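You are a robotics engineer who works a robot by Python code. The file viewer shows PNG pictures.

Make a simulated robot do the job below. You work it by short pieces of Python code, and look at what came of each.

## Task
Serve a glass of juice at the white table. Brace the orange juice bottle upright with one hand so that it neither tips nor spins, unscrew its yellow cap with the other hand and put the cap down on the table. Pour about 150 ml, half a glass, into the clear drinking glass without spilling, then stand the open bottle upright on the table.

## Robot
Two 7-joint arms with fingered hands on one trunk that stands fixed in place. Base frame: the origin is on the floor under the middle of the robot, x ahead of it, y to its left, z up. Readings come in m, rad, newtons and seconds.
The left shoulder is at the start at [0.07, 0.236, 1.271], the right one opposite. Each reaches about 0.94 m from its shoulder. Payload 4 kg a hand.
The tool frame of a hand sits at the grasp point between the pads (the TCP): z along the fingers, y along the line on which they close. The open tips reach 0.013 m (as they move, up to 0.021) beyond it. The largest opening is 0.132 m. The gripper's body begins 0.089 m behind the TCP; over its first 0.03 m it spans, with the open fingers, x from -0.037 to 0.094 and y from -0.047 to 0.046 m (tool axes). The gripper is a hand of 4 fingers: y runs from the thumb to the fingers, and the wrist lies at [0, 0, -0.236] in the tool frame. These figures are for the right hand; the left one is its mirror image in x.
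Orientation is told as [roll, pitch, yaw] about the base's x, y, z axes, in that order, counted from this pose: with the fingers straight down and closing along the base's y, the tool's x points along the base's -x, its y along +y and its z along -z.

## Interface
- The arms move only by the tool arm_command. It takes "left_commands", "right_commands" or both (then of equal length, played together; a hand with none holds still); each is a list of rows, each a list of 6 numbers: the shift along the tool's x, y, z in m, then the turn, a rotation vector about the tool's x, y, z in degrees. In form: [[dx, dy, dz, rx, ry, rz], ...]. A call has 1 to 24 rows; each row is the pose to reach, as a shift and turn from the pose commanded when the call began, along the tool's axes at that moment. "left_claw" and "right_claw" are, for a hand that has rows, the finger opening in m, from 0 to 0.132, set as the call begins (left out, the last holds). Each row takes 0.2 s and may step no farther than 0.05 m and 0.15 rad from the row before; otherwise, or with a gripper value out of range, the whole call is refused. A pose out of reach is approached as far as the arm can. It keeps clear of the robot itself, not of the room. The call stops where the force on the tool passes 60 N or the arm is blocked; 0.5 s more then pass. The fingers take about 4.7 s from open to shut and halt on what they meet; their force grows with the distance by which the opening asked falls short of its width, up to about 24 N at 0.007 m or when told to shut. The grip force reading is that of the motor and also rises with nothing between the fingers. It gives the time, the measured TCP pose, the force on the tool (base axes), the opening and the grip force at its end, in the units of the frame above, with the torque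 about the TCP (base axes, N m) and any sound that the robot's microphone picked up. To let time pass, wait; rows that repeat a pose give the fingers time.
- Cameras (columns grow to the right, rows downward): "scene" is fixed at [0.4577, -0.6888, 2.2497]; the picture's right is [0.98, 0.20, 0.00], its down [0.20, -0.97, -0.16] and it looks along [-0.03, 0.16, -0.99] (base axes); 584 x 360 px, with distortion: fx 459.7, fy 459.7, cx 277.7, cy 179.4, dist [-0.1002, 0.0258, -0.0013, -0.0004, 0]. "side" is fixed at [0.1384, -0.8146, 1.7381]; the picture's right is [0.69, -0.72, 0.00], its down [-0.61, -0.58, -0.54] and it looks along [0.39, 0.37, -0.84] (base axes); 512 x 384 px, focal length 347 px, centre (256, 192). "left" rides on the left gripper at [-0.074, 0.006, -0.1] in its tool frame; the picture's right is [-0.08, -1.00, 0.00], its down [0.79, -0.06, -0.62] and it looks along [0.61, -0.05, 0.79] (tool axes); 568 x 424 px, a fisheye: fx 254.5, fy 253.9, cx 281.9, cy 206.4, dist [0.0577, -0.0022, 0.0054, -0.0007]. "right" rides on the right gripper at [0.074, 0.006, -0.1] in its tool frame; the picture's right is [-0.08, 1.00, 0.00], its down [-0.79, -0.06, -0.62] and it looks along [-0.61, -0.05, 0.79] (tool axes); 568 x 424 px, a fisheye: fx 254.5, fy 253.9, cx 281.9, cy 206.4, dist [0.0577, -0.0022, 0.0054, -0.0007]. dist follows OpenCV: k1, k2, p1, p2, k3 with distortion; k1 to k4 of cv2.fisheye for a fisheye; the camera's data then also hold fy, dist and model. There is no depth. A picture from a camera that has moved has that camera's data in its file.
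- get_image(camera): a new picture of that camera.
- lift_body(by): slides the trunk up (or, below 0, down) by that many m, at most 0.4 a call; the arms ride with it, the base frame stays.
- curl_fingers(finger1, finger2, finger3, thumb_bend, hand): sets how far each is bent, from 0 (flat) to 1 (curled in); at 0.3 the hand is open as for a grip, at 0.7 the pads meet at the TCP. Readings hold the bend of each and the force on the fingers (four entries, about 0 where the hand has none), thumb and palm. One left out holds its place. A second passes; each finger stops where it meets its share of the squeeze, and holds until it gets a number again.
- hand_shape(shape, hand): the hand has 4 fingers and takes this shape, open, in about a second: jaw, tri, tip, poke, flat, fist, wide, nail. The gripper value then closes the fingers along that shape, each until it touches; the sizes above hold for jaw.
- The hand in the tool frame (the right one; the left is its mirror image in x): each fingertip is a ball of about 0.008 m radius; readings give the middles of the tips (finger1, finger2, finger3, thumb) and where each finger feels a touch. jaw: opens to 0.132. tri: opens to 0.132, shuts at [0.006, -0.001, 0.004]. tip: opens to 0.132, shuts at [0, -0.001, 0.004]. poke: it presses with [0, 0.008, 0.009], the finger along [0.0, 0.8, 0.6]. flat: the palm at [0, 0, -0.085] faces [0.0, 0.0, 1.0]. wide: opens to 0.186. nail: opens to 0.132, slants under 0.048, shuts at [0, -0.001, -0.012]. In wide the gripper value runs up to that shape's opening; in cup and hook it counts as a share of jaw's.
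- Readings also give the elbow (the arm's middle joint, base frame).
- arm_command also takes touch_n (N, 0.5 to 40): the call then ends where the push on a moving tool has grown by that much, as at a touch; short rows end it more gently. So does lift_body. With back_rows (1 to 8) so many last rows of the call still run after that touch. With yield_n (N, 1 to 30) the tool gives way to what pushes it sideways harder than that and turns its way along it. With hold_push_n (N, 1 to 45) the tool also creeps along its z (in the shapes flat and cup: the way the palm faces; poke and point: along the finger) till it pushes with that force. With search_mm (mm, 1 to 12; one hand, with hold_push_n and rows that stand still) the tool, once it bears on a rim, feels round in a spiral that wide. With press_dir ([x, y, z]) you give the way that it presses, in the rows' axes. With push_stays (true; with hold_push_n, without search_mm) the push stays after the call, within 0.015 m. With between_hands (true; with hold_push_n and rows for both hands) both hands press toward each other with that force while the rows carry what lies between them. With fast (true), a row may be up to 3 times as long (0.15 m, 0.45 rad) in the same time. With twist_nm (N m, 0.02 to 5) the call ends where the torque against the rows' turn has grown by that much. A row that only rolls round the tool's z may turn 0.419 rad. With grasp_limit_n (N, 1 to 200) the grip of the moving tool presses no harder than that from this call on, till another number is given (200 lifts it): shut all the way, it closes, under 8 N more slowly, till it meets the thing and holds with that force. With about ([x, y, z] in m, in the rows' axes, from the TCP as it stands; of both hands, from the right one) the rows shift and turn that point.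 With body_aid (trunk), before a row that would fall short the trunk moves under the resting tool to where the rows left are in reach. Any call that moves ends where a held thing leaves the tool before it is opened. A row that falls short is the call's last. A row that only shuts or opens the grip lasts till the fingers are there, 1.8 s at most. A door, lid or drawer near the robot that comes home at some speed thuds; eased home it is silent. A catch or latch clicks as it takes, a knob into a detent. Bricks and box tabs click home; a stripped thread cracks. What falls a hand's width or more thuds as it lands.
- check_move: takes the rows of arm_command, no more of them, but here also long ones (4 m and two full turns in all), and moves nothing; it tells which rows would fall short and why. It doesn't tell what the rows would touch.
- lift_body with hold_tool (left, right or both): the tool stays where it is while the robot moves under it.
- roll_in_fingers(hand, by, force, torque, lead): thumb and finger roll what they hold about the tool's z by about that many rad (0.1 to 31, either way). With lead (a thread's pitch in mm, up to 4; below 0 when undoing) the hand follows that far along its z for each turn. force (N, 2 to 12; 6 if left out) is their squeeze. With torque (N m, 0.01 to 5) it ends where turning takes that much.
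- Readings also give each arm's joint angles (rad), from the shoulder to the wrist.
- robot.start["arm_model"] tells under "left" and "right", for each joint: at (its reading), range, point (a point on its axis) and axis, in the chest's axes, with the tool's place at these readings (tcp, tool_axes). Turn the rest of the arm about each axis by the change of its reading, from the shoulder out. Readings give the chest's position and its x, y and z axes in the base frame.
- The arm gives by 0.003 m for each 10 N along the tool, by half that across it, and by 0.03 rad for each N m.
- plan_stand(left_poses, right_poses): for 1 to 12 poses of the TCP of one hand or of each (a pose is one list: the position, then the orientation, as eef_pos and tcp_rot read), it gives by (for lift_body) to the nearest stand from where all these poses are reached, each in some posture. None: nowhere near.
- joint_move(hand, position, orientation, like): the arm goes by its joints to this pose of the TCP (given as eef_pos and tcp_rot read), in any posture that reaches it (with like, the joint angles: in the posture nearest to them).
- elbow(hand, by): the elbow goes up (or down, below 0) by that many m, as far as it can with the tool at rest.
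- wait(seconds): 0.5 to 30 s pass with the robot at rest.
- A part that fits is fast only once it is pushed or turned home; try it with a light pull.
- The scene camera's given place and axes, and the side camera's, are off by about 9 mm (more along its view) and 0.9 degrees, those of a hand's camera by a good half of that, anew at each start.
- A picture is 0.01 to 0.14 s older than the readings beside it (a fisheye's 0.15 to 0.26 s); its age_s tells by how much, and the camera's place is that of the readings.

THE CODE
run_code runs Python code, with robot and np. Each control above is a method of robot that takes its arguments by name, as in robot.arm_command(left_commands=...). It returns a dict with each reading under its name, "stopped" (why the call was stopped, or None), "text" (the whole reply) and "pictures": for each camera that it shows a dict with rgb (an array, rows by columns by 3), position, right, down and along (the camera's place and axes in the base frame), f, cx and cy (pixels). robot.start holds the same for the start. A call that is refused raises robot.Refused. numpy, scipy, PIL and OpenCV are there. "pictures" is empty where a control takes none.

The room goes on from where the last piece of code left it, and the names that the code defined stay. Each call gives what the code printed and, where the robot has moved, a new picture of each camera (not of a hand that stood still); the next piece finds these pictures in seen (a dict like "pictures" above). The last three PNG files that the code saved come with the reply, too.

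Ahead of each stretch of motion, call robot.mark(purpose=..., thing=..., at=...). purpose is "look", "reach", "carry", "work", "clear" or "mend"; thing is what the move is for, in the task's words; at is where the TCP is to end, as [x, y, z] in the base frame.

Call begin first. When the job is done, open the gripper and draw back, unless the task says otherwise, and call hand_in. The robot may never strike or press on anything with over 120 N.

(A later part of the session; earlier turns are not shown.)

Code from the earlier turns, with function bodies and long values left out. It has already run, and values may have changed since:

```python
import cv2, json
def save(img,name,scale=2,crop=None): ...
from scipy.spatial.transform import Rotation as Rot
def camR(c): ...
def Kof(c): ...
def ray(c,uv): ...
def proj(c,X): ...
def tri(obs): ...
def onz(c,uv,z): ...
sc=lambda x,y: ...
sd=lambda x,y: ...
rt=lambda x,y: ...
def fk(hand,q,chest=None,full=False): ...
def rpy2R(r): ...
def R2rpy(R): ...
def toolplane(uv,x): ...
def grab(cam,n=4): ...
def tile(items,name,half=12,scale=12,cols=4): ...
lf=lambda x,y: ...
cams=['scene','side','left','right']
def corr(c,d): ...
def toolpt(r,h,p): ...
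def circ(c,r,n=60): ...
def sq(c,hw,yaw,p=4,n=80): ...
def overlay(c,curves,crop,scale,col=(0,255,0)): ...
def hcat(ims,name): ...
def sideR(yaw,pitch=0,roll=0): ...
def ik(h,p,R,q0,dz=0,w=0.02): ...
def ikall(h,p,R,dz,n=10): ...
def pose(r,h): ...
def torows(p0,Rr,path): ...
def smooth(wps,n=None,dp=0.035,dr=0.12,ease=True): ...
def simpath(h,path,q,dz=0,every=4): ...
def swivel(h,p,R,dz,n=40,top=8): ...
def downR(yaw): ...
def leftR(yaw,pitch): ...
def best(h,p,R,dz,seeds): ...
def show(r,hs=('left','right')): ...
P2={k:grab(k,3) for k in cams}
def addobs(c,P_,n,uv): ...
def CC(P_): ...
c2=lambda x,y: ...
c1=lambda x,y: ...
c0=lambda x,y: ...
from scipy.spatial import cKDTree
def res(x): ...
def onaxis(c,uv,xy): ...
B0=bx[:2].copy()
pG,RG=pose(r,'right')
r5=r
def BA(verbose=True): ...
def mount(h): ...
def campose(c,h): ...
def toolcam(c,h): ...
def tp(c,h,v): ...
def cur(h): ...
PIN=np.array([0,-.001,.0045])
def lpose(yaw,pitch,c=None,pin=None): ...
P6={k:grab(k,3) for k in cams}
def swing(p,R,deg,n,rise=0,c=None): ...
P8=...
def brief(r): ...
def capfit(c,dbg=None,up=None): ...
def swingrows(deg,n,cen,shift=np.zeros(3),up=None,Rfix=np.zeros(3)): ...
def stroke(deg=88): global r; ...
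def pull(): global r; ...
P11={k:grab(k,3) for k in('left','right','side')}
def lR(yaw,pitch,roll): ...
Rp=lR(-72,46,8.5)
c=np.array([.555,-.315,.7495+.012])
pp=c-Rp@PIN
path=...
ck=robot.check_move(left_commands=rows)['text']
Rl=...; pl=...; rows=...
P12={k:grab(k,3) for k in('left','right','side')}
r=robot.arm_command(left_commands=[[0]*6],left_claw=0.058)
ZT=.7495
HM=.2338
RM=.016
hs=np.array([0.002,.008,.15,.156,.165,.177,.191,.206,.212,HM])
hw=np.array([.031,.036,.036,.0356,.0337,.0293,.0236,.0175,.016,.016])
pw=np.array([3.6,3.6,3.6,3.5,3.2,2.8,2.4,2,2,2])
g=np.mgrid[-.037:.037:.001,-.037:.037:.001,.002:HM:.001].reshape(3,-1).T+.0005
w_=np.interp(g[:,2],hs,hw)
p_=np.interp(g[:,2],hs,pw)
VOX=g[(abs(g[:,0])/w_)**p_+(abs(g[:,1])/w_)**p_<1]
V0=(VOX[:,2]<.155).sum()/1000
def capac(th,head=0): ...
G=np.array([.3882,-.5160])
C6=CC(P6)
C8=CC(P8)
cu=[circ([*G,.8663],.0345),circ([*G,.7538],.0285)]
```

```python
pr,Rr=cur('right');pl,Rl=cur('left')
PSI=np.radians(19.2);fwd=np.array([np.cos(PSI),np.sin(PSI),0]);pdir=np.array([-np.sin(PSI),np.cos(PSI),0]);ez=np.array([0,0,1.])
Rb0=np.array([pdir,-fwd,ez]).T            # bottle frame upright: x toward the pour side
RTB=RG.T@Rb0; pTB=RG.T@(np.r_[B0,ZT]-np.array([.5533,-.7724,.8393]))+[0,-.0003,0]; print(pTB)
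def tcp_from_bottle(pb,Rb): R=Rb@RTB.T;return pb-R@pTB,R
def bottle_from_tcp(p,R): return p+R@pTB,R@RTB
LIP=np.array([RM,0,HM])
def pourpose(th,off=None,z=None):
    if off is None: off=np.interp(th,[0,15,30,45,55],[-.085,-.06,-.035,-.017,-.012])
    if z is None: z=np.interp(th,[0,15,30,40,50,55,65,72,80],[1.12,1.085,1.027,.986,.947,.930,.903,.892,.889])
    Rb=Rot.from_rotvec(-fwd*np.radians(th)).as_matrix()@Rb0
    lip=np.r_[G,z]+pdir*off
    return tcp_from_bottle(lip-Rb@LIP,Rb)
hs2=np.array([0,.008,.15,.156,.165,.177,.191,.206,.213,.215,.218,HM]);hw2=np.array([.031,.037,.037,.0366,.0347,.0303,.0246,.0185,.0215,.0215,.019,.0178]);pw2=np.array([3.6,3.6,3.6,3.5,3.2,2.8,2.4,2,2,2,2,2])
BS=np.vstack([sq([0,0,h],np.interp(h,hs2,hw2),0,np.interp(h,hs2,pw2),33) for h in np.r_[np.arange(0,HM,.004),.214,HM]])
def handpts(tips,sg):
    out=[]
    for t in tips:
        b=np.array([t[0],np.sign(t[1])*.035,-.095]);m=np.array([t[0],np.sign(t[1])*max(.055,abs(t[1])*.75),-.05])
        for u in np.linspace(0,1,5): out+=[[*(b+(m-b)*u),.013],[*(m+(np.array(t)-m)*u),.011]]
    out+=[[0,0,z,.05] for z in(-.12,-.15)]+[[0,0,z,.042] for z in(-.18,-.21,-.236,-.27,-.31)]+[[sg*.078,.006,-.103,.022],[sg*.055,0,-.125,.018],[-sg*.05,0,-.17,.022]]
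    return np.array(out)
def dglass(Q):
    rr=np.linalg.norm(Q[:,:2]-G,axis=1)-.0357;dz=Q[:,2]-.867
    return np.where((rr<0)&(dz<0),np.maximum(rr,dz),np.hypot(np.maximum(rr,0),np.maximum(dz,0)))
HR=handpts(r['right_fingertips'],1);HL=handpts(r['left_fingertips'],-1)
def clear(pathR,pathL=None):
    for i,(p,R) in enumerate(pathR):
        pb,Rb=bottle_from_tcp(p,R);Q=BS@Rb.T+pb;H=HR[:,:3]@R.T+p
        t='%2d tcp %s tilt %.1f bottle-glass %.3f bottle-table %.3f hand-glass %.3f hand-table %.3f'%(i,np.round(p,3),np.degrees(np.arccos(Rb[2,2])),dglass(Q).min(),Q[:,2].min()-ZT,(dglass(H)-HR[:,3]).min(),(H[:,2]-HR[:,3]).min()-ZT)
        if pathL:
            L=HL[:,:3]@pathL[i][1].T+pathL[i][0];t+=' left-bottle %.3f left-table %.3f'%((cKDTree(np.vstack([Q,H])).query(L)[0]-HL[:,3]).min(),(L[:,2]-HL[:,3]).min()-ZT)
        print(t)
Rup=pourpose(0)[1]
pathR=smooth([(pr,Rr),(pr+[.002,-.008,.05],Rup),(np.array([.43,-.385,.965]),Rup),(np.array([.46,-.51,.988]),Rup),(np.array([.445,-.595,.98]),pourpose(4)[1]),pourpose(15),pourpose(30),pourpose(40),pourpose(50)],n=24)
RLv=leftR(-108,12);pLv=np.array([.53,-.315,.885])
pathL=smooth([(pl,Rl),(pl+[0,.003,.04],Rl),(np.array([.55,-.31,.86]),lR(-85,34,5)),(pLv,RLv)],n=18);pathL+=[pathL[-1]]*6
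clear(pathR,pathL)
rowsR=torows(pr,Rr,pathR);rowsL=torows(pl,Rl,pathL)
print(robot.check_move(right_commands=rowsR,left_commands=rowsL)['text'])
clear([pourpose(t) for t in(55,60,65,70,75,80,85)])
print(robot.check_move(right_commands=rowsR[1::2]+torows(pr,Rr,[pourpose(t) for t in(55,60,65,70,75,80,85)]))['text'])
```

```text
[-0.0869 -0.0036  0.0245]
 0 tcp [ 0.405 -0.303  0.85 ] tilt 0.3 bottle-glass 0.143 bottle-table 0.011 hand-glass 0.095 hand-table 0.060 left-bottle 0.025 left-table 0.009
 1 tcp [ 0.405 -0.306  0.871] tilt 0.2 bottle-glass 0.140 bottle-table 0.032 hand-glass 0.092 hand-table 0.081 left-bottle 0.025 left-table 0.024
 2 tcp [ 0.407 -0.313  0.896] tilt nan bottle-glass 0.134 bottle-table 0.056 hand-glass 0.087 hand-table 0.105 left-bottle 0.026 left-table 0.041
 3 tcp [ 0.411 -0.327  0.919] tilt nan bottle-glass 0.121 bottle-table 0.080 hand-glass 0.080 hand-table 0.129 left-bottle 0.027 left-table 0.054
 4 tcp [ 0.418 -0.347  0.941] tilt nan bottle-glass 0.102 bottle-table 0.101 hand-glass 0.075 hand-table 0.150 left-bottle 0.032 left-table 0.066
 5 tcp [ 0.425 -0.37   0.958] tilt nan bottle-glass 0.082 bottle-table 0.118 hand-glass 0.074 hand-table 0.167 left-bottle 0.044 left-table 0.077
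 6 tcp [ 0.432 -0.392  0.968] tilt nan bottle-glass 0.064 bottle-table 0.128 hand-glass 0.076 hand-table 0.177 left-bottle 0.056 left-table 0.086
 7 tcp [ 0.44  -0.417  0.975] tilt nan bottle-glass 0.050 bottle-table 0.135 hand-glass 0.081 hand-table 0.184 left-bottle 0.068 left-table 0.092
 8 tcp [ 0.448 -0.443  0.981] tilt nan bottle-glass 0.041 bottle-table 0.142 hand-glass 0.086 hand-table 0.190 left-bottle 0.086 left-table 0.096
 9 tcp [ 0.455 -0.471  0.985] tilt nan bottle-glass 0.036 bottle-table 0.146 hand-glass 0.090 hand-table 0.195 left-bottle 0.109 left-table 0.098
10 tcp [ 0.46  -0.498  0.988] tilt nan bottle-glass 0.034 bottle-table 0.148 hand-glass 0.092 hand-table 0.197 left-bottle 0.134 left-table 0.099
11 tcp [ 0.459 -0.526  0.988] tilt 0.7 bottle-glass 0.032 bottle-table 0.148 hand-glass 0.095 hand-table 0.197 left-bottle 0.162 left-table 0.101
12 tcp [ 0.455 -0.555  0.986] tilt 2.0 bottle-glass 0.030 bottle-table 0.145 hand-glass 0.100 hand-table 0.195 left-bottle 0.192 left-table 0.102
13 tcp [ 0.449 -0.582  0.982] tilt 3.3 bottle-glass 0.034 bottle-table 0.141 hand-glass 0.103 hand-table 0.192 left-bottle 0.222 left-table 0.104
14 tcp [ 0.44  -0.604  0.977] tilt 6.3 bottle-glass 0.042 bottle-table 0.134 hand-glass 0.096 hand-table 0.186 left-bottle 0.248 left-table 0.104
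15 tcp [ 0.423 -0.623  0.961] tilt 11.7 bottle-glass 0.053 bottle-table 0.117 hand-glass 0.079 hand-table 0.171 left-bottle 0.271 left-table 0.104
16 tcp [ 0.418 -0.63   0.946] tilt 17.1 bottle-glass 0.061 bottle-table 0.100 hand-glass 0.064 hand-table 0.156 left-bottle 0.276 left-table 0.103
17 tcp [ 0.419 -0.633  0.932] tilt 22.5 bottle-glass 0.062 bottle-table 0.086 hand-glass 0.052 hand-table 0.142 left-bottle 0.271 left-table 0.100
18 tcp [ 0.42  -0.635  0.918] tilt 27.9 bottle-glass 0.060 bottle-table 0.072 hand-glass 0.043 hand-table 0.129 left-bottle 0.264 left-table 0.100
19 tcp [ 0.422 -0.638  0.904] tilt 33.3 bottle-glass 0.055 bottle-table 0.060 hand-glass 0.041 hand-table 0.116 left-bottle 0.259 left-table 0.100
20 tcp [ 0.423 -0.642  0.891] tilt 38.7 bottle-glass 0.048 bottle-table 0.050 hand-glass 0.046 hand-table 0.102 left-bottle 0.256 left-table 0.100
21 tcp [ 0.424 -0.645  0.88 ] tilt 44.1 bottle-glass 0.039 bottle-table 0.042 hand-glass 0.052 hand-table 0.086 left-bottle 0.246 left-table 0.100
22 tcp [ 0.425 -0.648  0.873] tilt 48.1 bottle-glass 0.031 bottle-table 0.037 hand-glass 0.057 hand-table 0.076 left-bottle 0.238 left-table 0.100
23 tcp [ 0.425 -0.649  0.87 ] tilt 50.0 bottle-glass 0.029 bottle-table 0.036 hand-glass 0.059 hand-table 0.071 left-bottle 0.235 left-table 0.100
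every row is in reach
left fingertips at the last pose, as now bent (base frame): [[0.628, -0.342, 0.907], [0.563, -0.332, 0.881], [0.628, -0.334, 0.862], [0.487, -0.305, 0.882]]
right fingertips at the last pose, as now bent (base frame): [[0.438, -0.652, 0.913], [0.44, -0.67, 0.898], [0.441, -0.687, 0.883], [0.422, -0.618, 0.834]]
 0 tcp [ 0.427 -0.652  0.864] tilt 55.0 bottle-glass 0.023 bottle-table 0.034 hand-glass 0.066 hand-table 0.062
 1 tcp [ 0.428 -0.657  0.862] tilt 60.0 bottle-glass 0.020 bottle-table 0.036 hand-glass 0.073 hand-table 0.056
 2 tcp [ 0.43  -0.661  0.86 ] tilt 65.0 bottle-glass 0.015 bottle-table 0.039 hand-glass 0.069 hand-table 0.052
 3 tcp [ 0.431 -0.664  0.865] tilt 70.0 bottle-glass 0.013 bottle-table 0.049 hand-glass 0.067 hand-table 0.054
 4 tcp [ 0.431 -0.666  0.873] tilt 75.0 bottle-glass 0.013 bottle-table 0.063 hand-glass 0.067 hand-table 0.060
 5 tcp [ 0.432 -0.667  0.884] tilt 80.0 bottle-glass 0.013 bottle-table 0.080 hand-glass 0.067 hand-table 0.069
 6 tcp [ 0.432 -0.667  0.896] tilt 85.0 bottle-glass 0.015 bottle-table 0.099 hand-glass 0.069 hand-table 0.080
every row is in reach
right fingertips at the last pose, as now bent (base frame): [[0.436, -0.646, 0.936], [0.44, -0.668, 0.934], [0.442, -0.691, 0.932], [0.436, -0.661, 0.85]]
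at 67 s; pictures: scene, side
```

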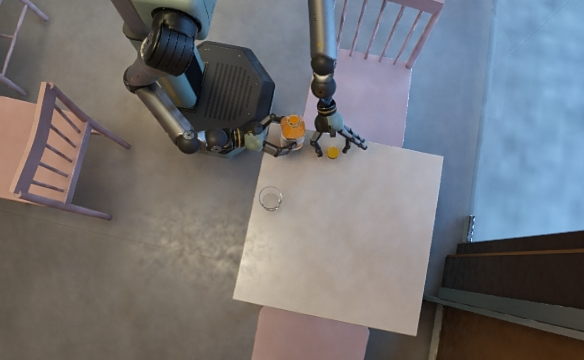

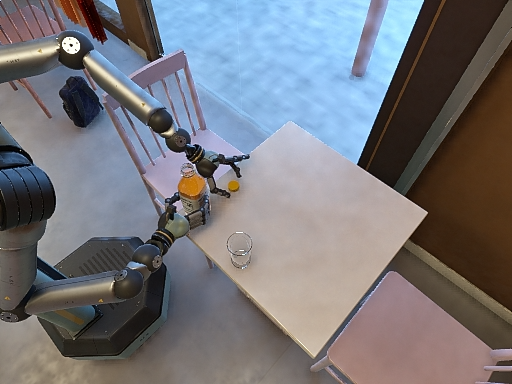

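```python
robot.mark(purpose='carry',thing='orange juice bottle',at=[float(v) for v in pathR[-1][0]])
r=robot.arm_command(right_commands=rowsR,left_commands=rowsL);show(r)
def state():
    p1,R1=cur('right');p2,R2=pose(r,'right');p=(p1+p2)/2;R=Rot.from_matrix([R1,R2]).mean().as_matrix()
    pb,Rb=bottle_from_tcp(p,R);lip=pb+Rb@LIP;e=lip-np.r_[G,.8665]
    print('tilt %.2f lip along %.4f across %.4f above rim %.4f'%(np.degrees(np.arccos(Rb[2,2])),e@pdir,e@fwd,e[2]));return p,R,pb,Rb
def look(level=None,n=3):
    PP={k:grab(k,n) for k in cams};C=CC(PP);p,R,pb,Rb=state()
    cu=[circ([0,0,HM],.017)@Rb.T+pb,circ([0,0,.214],.0215)@Rb.T+pb,circ([*G,.8663],.0345),circ([*G,.7538],.0285)]
    u=proj(C['left'],np.r_[G,.84])[0].astype(int);cr=(max(u[0]-90,0),max(u[1]-80,0),u[0]+60,u[1]+70)
    hcat([overlay(C['left'],[],cr,5),overlay(C['left'],cu,cr,5)],'a.png')
    hcat([overlay(C['side'],cu,(210,210,290,290),8),overlay(C['scene'],cu,(245,175,305,245),9)],'b.png')
    return PP
P13=look()
```

```text
t 72.3 stopped None chest z 1.1694
left pos [0.5301, -0.317, 0.8821] rot [-0.023, -1.358, -1.867] F [0.4, 0.8, -0.2] T [-0.01, -0.01, -0.05] w 0.0585 gf 0.1
   ff [0.1, 0.0, 0.1, 0.0, 0.0, 0.0] tips [[-0.0229, 0.1016, -0.0115], [-0.0002, 0.0368, 0.0053], [0.0229, 0.1022, -0.011], [-0.0001, -0.0388, 0.0034]] q [1.368, -0.162, -2.208, 0.806, 0.536, 0.799, -3.005] elb [0.4001, 0.153, 1.0819]
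right pos [0.4281, -0.6477, 0.8694] rot [1.424, 0.698, -1.466] F [-0.8, -0.3, -8.7] T [-0.04, 0.06, 0.01] w 0.0668 gf 24.1
   ff [6.9, 6.7, 6.5, 0.0, 27.2, 0.1] tips [[0.0232, 0.0382, 0.0051], [0.0001, 0.0375, 0.0037], [-0.0228, 0.0369, 0.0049], [0.0004, -0.0463, 0.0032]] q [-0.564, 0.656, 0.983, 1.491, -0.895, 0.527, 1.246] elb [-0.0551, -0.4684, 0.9419]
   right_touch [[0.0227, 0.0319, 0.0051], [0.0001, 0.0314, 0.0045], [-0.0226, 0.0325, 0.0059], [-0.0002, -0.0417, 0.0034]]
   left joints allow a turn about the tool's z of [0.524, -5.411]
   right joints allow a turn about the tool's z of [1.92, -4.887]
tilt 49.65 lip along -0.0147 across 0.0022 above rim 0.0811
at 72 s; pictures: scene, right, left, side, a.png, b.png
```

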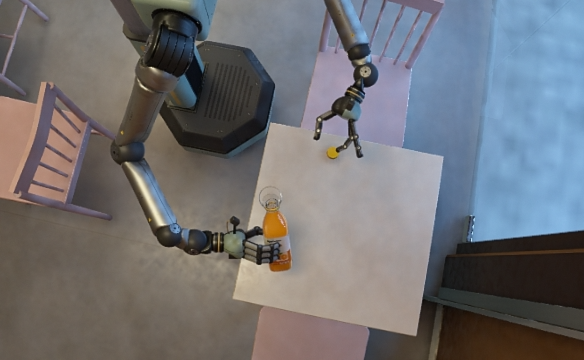

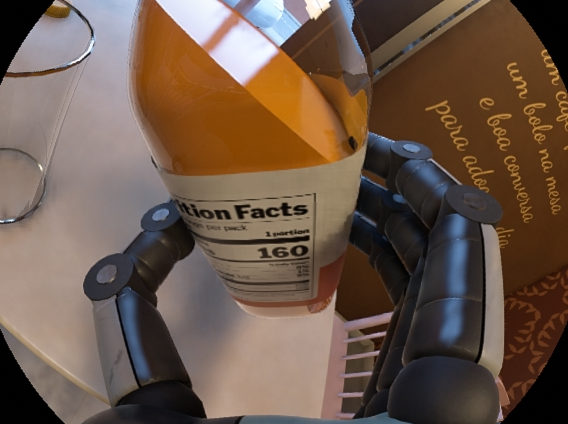

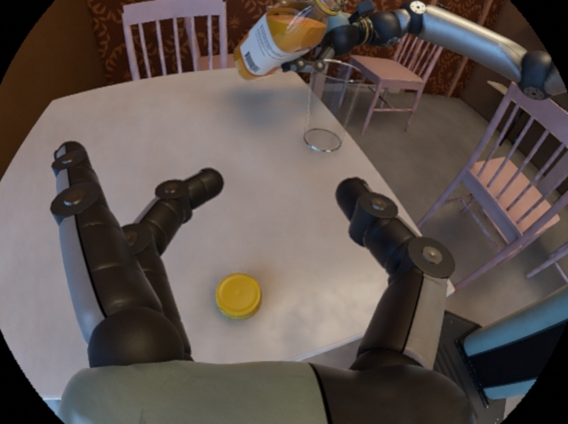

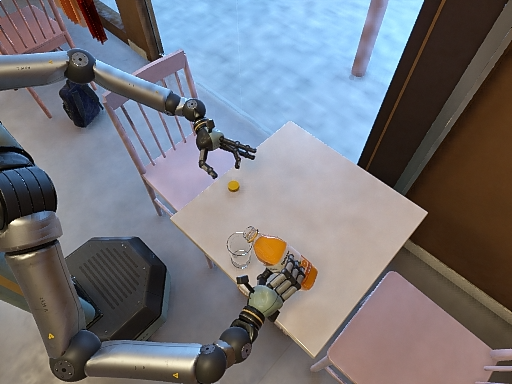

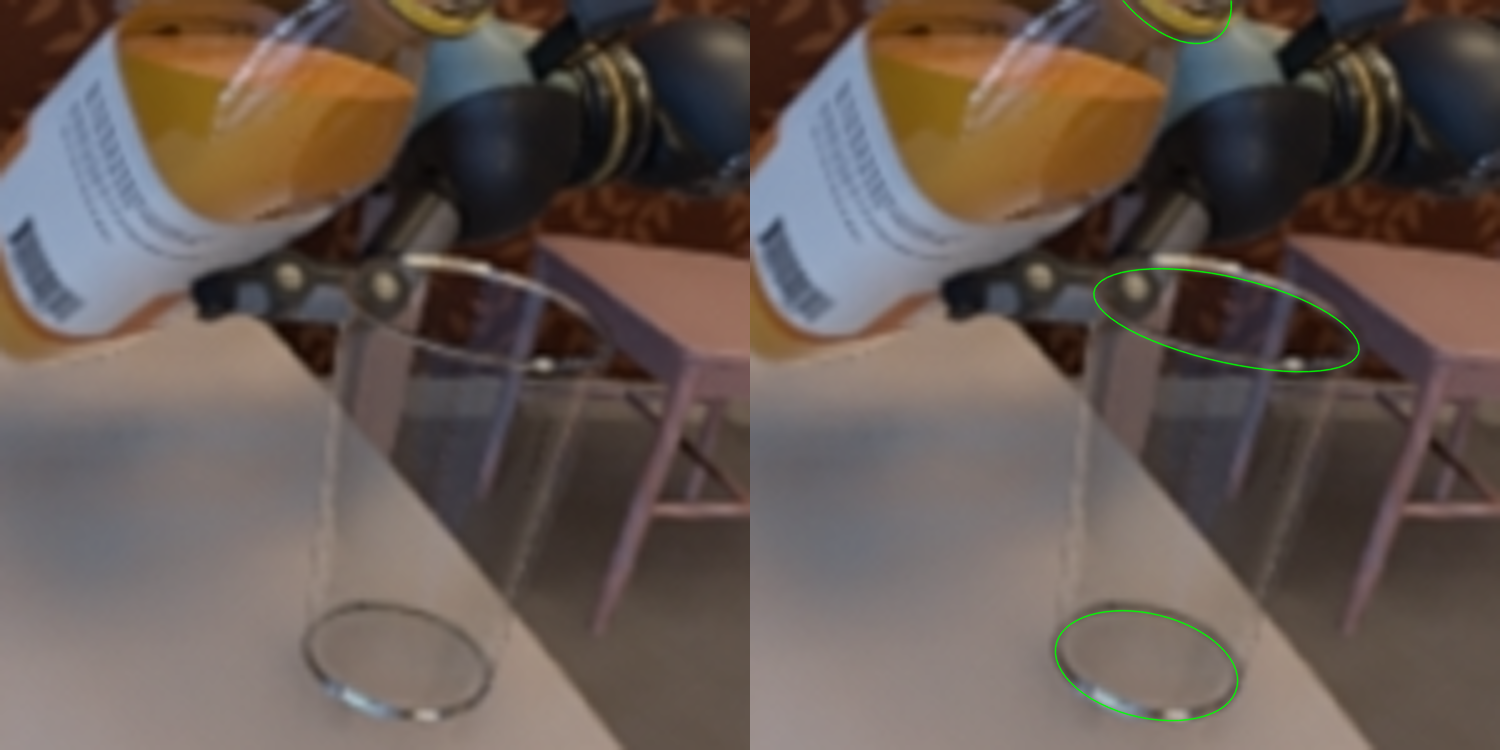

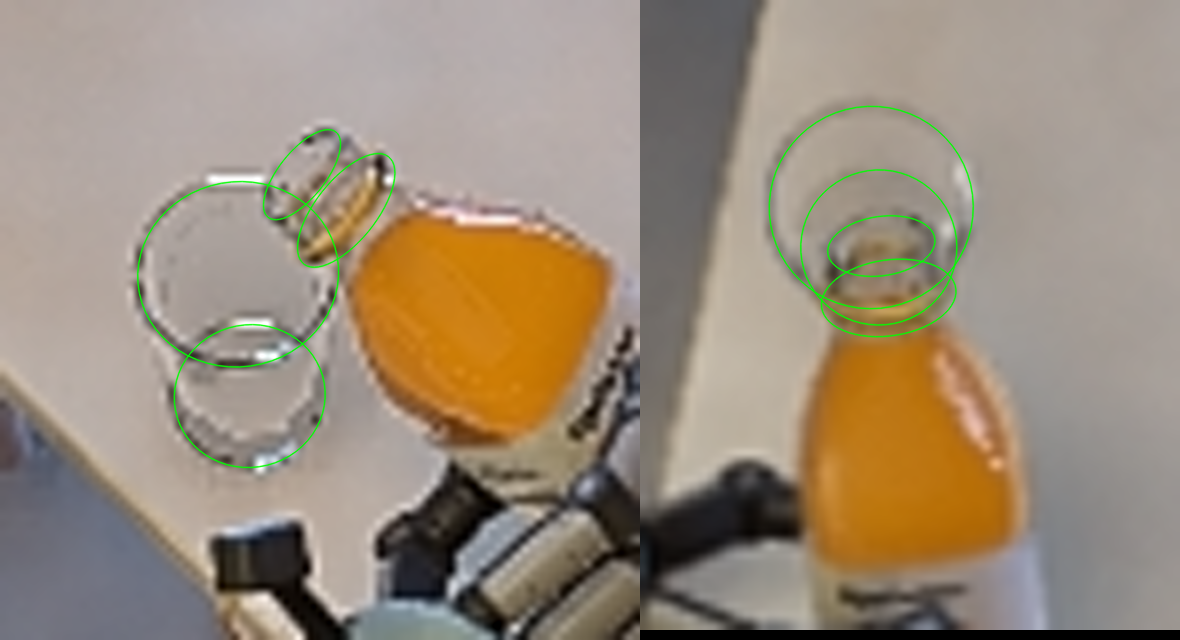

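```python
ZB=.755
rin=lambda z:.0275+(z-ZB)/(.8665-ZB)*.006
vol=lambda z:np.pi*(z-ZB)*(rin(ZB)**2+rin(ZB)*rin(z)+rin(z)**2)/3*1e6
CL=CC(P13)['left'];OFF=np.array([.15,-1.15])
ZS=np.arange(ZB+.001,.85,.0005);BOX=(295,70,365,160)
def silh(z):
    uv=np.vstack([proj(CL,circ([*G,zz],rin(zz))) for zz in(ZB,z)])+OFF-BOX[:2]
    m=np.zeros(((BOX[3]-BOX[1])*4,(BOX[2]-BOX[0])*4),np.uint8);cv2.fillConvexPoly(m,cv2.convexHull(np.round((uv+.5)*4-.5).astype(np.int32)),255)
    return cv2.resize(m,None,fx=.25,fy=.25,interpolation=cv2.INTER_AREA).astype(np.float32).ravel()/255
MS=np.array([silh(z) for z in ZS]);MS=np.vstack([MS[:1]*0,MS]);ZS=np.r_[ZB,ZS]
def gauge(img):
    a=img[BOX[1]:BOX[3],BOX[0]:BOX[2]].astype(np.float32);m=np.clip((a[...,0]-a[...,2]-45)/25,0,1).ravel()
    z=ZS[np.argmin(((MS-m)**2).sum(1))];return z,vol(z)
print(gauge(P13['left']['rgb']))
robot.mark(purpose='work',thing='juice into the clear drinking glass',at=[float(v) for v in pourpose(79)[0]])
p,R,_,_=state()
ths=[51.5,54,57,60,62.5,64.5,66,67.2,68]
r=robot.arm_command(right_commands=torows(p,R,[pourpose(t) for t in ths]));TH=68;show(r,['right'])
P14=look();print(gauge(P14['left']['rgb']))
```

```text
(np.float64(0.755), np.float64(0.0))
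tilt 49.65 lip along -0.0147 across 0.0022 above rim 0.0811
t 74.4 stopped None chest z 1.1694
right pos [0.4305, -0.6616, 0.8627] rot [1.499, 0.385, -1.433] F [-0.1, -0.5, -9.4] T [-0.03, 0.11, 0.01] w 0.0672 gf 24.0
   ff [6.7, 6.5, 6.3, 0.0, 28.1, 0.1] tips [[0.0226, 0.0365, 0.0055], [0.0001, 0.0375, 0.0037], [-0.0228, 0.0369, 0.0049], [0.0003, -0.0482, 0.004]] q [-0.579, 0.672, 0.923, 1.44, -0.777, 0.599, 0.946] elb [-0.0533, -0.473, 0.9405]
   right_touch [[0.0222, 0.0321, 0.0051], [-0.0005, 0.0309, 0.0046], [-0.0228, 0.0311, 0.0063], [0.0004, -0.0412, 0.0036]]
   right joints allow a turn about the tool's z of [2.443, -4.712]
tilt 67.95 lip along -0.0110 across 0.0008 above rim 0.0314
(np.float64(0.755), np.float64(0.0))
at 75 s; pictures: scene, right, side, a.png, b.png
```

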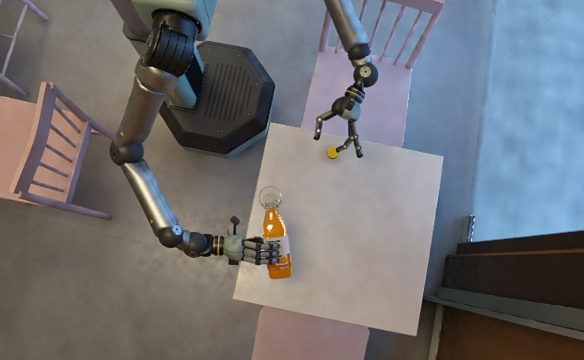

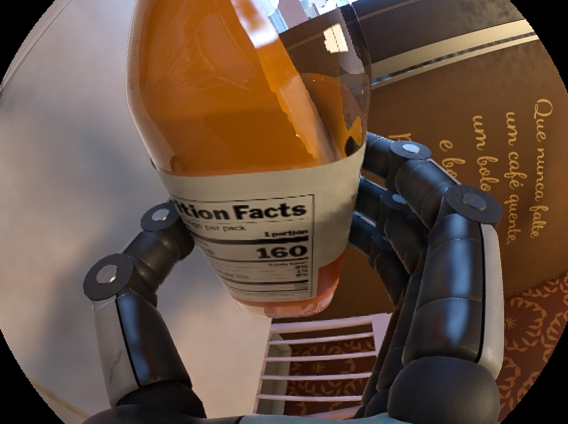

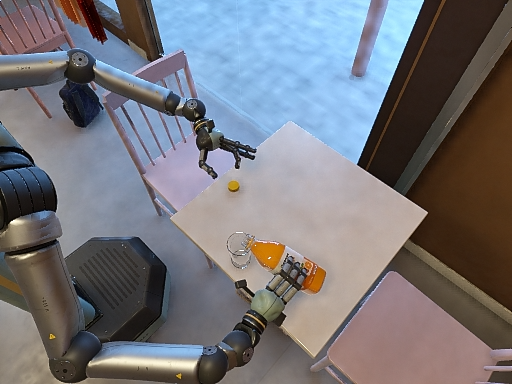

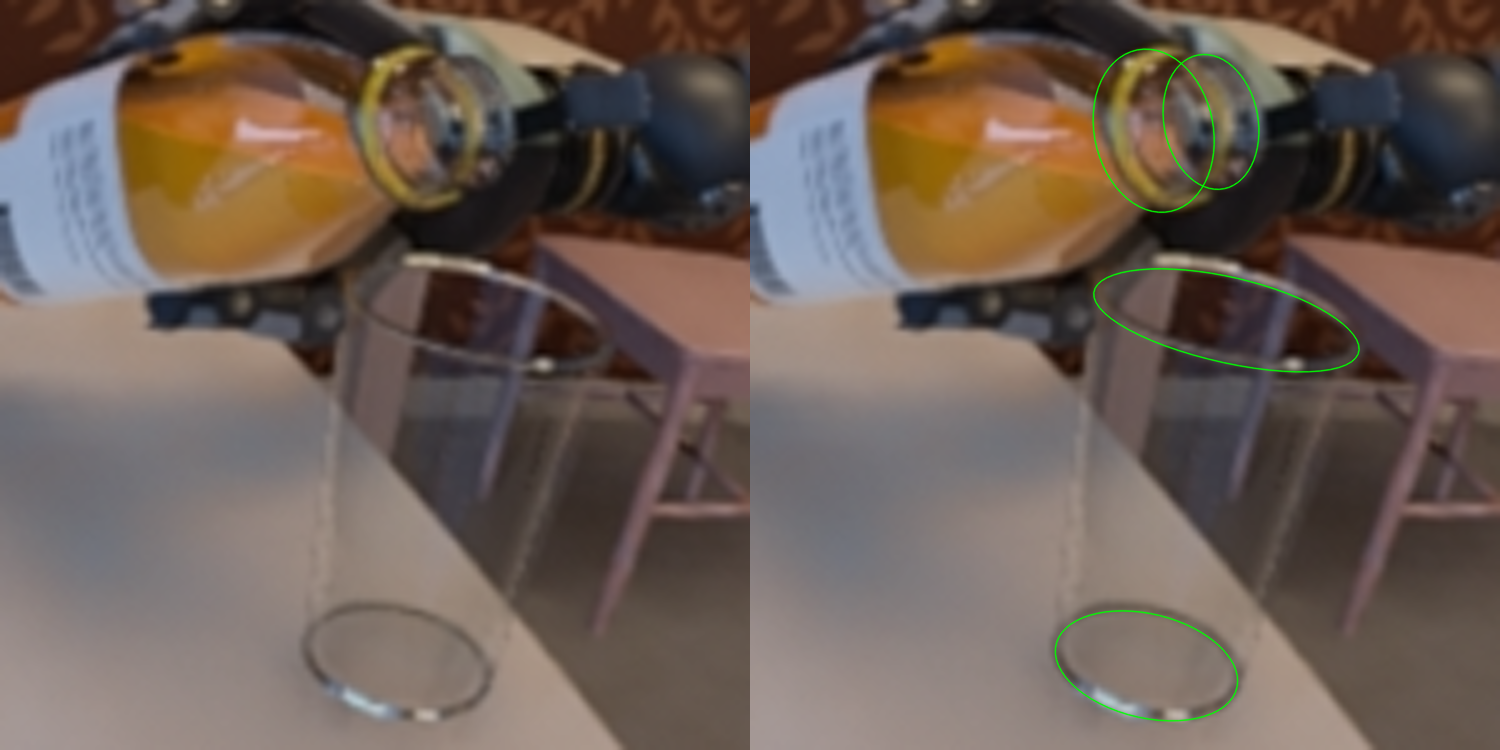

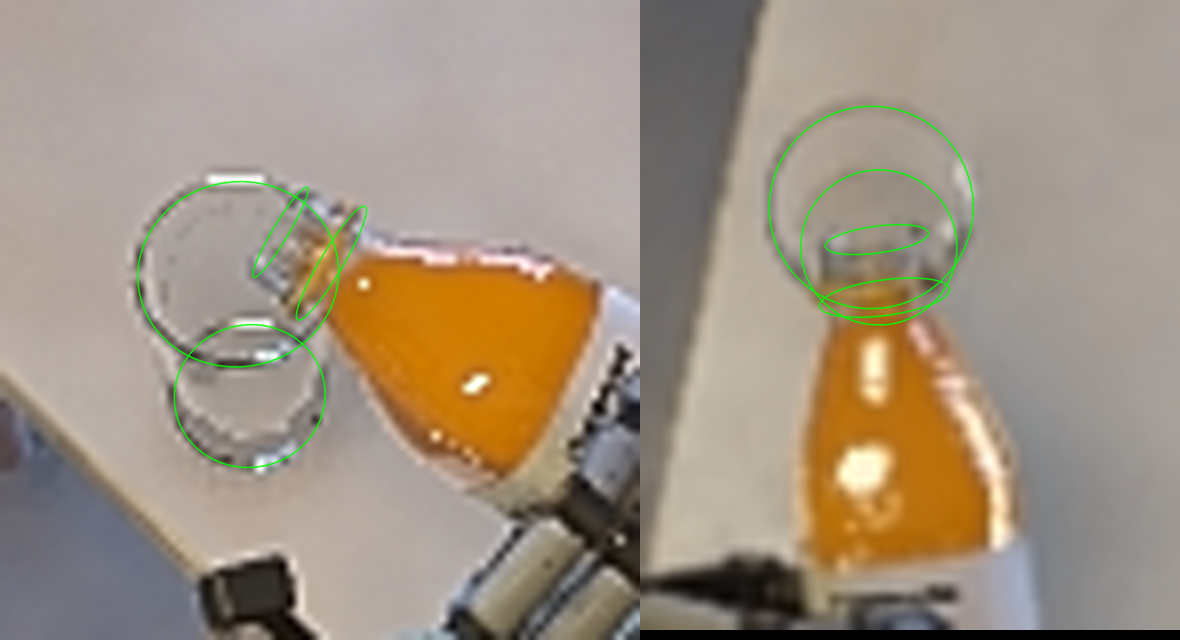

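```python
HIST=[]
def tilt(ths):
    global r,TH
    p,R=pourpose(TH);r=robot.arm_command(right_commands=torows(p,R,[pourpose(t) for t in ths]));TH=ths[-1]
    if r['stopped']: print('STOP',r['stopped'])
def meas():
    im=robot.get_image(camera='left')['pictures']['left']['rgb'];z,v=gauge(im);HIST.append((r['t'],TH,v,im));print('t %.1f th %.1f level %.4f vol %.0f'%(r['t'],TH,z,v));return v
tilt([69,70.2,71.4,72.5,73.4,74.2,74.9,75.5]);v=meas()
if v<60: tilt([76,76.5]);v=meas()
for i in range(2):
    if v>125: break
    r=robot.wait(seconds=0.7);v=meas()
if v>125: tilt([TH-3,TH-7,TH-10,TH-12])
hcat([cv2.resize(h[3][0:160,280:380],None,fx=4,fy=4,interpolation=cv2.INTER_CUBIC) for h in HIST[-4:]],'c.png')
P15=look(n=1);print(gauge(P15['left']['rgb']))
```

```text
t 76.8 th 75.5 level 0.7595 vol 11
t 78.5 th 76.5 level 0.7715 vol 40
t 80.2 th 76.5 level 0.7790 vol 60
t 81.8 th 76.5 level 0.7810 vol 65
tilt 76.64 lip along -0.0118 across 0.0003 above rim 0.0236
(np.float64(0.7854999999999968), np.float64(76.87356049579631))
at 86 s; pictures: scene, right, side, c.png, a.png, b.png
```

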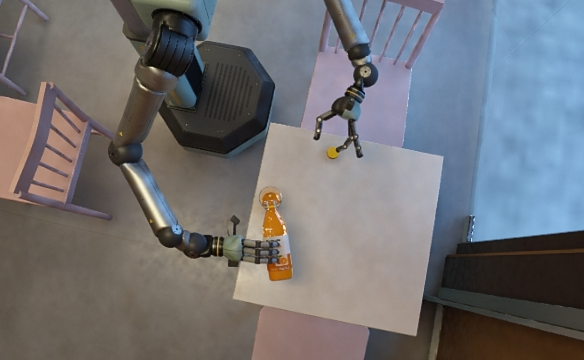

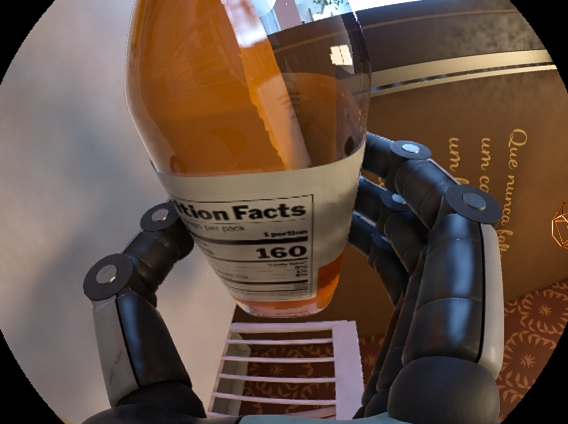

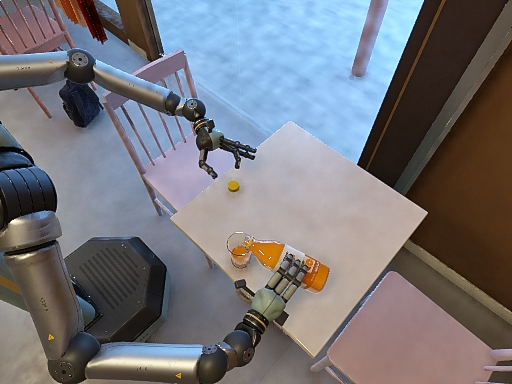

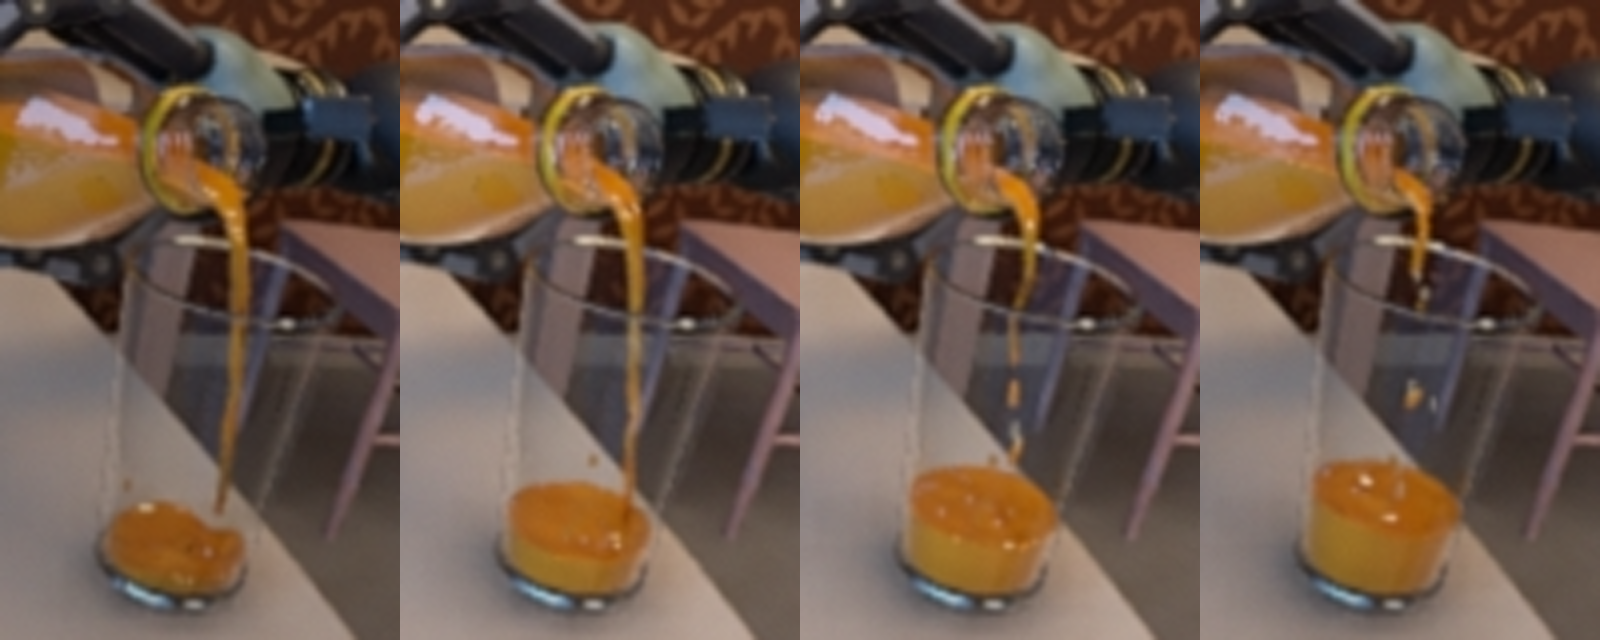

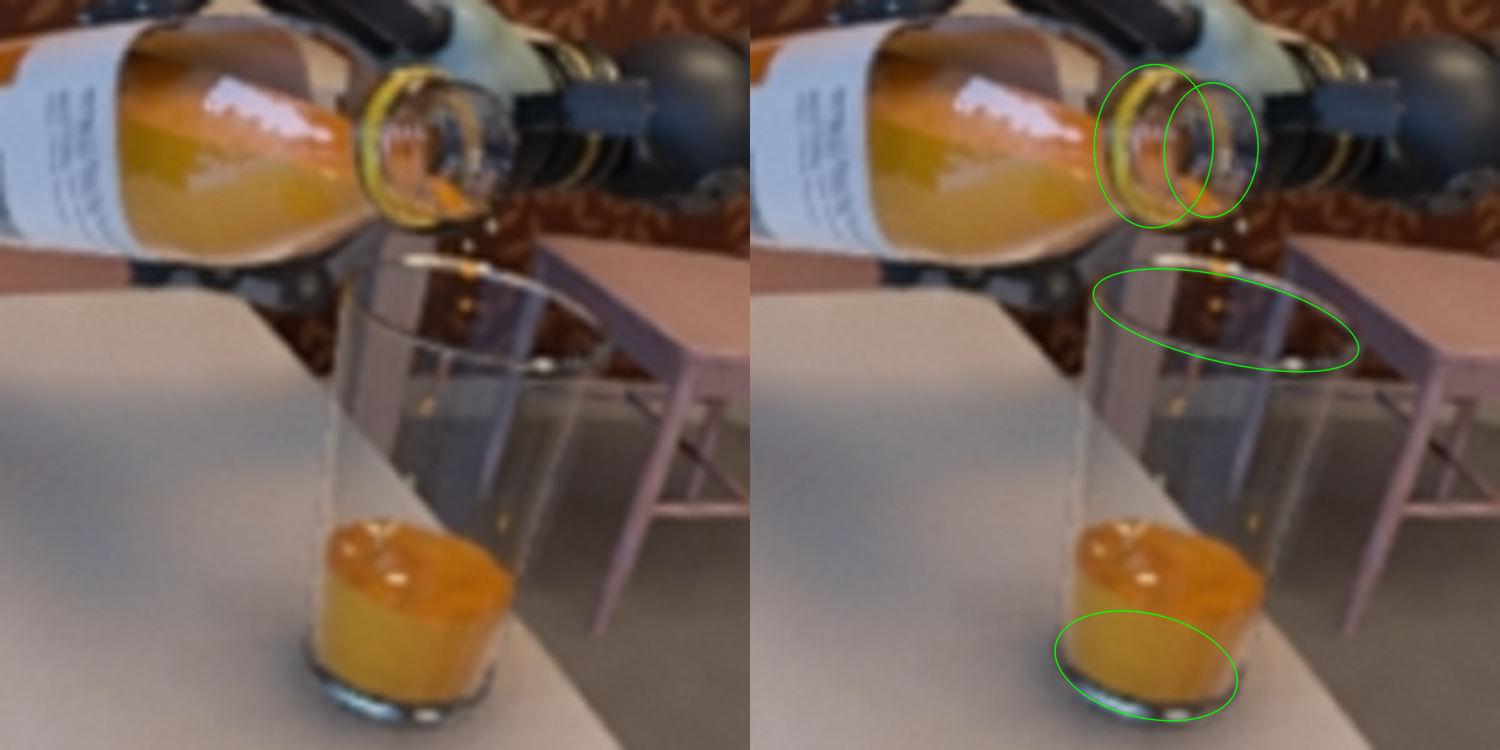

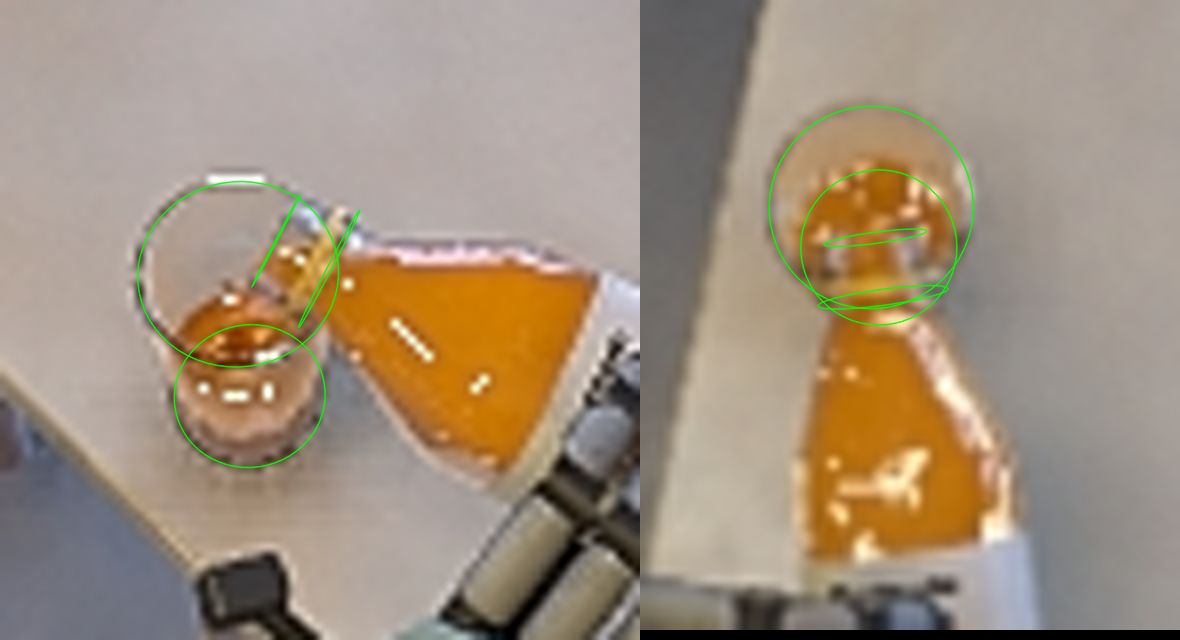

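```python
ZB2=.7572;rin2=lambda z:.027+(z-ZB2)/(.8665-ZB2)*.0065
vol=lambda z:np.pi*(z-ZB2)*(rin2(ZB2)**2+rin2(ZB2)*rin2(z)+rin2(z)**2)/3*1e6
v=meas()
tilt([77.3,78.1,78.7,79.2,79.6]);v=meas();vp=v-15
for i in range(14):
    if v+max(min(v-vp,10),0)*.6>=146: break
    vp=v
    if v<120 or i%3==2: r=robot.wait(seconds=0.5)
    v=meas()
    if i in(5,8,11) and v<140: tilt([TH+.5])
tilt([TH-2,TH-5,TH-8,TH-10.5,TH-12])
meas()
hcat([cv2.resize(h[3][0:160,280:380],None,fx=3,fy=3,interpolation=cv2.INTER_CUBIC) for h in HIST[-6:]],'c.png')
P16=look(n=3);print(gauge(P16['left']['rgb']));show(r,['right'])
```

```text
t 81.8 th 76.5 level 0.7890 vol 78
t 92.6 th 79.6 level 0.8000 vol 108
t 93.9 th 79.6 level 0.8060 vol 124
t 93.9 th 79.6 level 0.8075 vol 128
t 95.9 th 79.6 level 0.8125 vol 143
t 98.0 th 67.6 level 0.8145 vol 148
tilt 67.93 lip along -0.0114 across 0.0010 above rim 0.0314
(np.float64(0.8144999999999936), np.float64(148.488544552887))
t 98.0 stopped None chest z 1.1694
right pos [0.4302, -0.6623, 0.8617] rot [1.499, 0.385, -1.433] F [-0.1, -0.7, -7.6] T [0.03, 0.08, 0.01] w 0.0669 gf 24.1
   ff [7.1, 6.7, 6.4, 0.0, 27.4, 0.0] tips [[0.0226, 0.0365, 0.0055], [0.0001, 0.0375, 0.0037], [-0.0228, 0.0369, 0.0049], [0.0003, -0.0482, 0.004]] q [-0.578, 0.674, 0.923, 1.438, -0.78, 0.597, 0.944] elb [-0.0514, -0.4714, 0.942]
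   right_touch [[0.0234, 0.0318, 0.0048], [-0.0006, 0.031, 0.0057], [-0.0227, 0.031, 0.0059], [-0.0003, -0.0419, 0.0032]]
   right joints allow a turn about the tool's z of [2.443, -4.712]
at 99 s; pictures: scene, right, side, c.png, a.png, b.png
```

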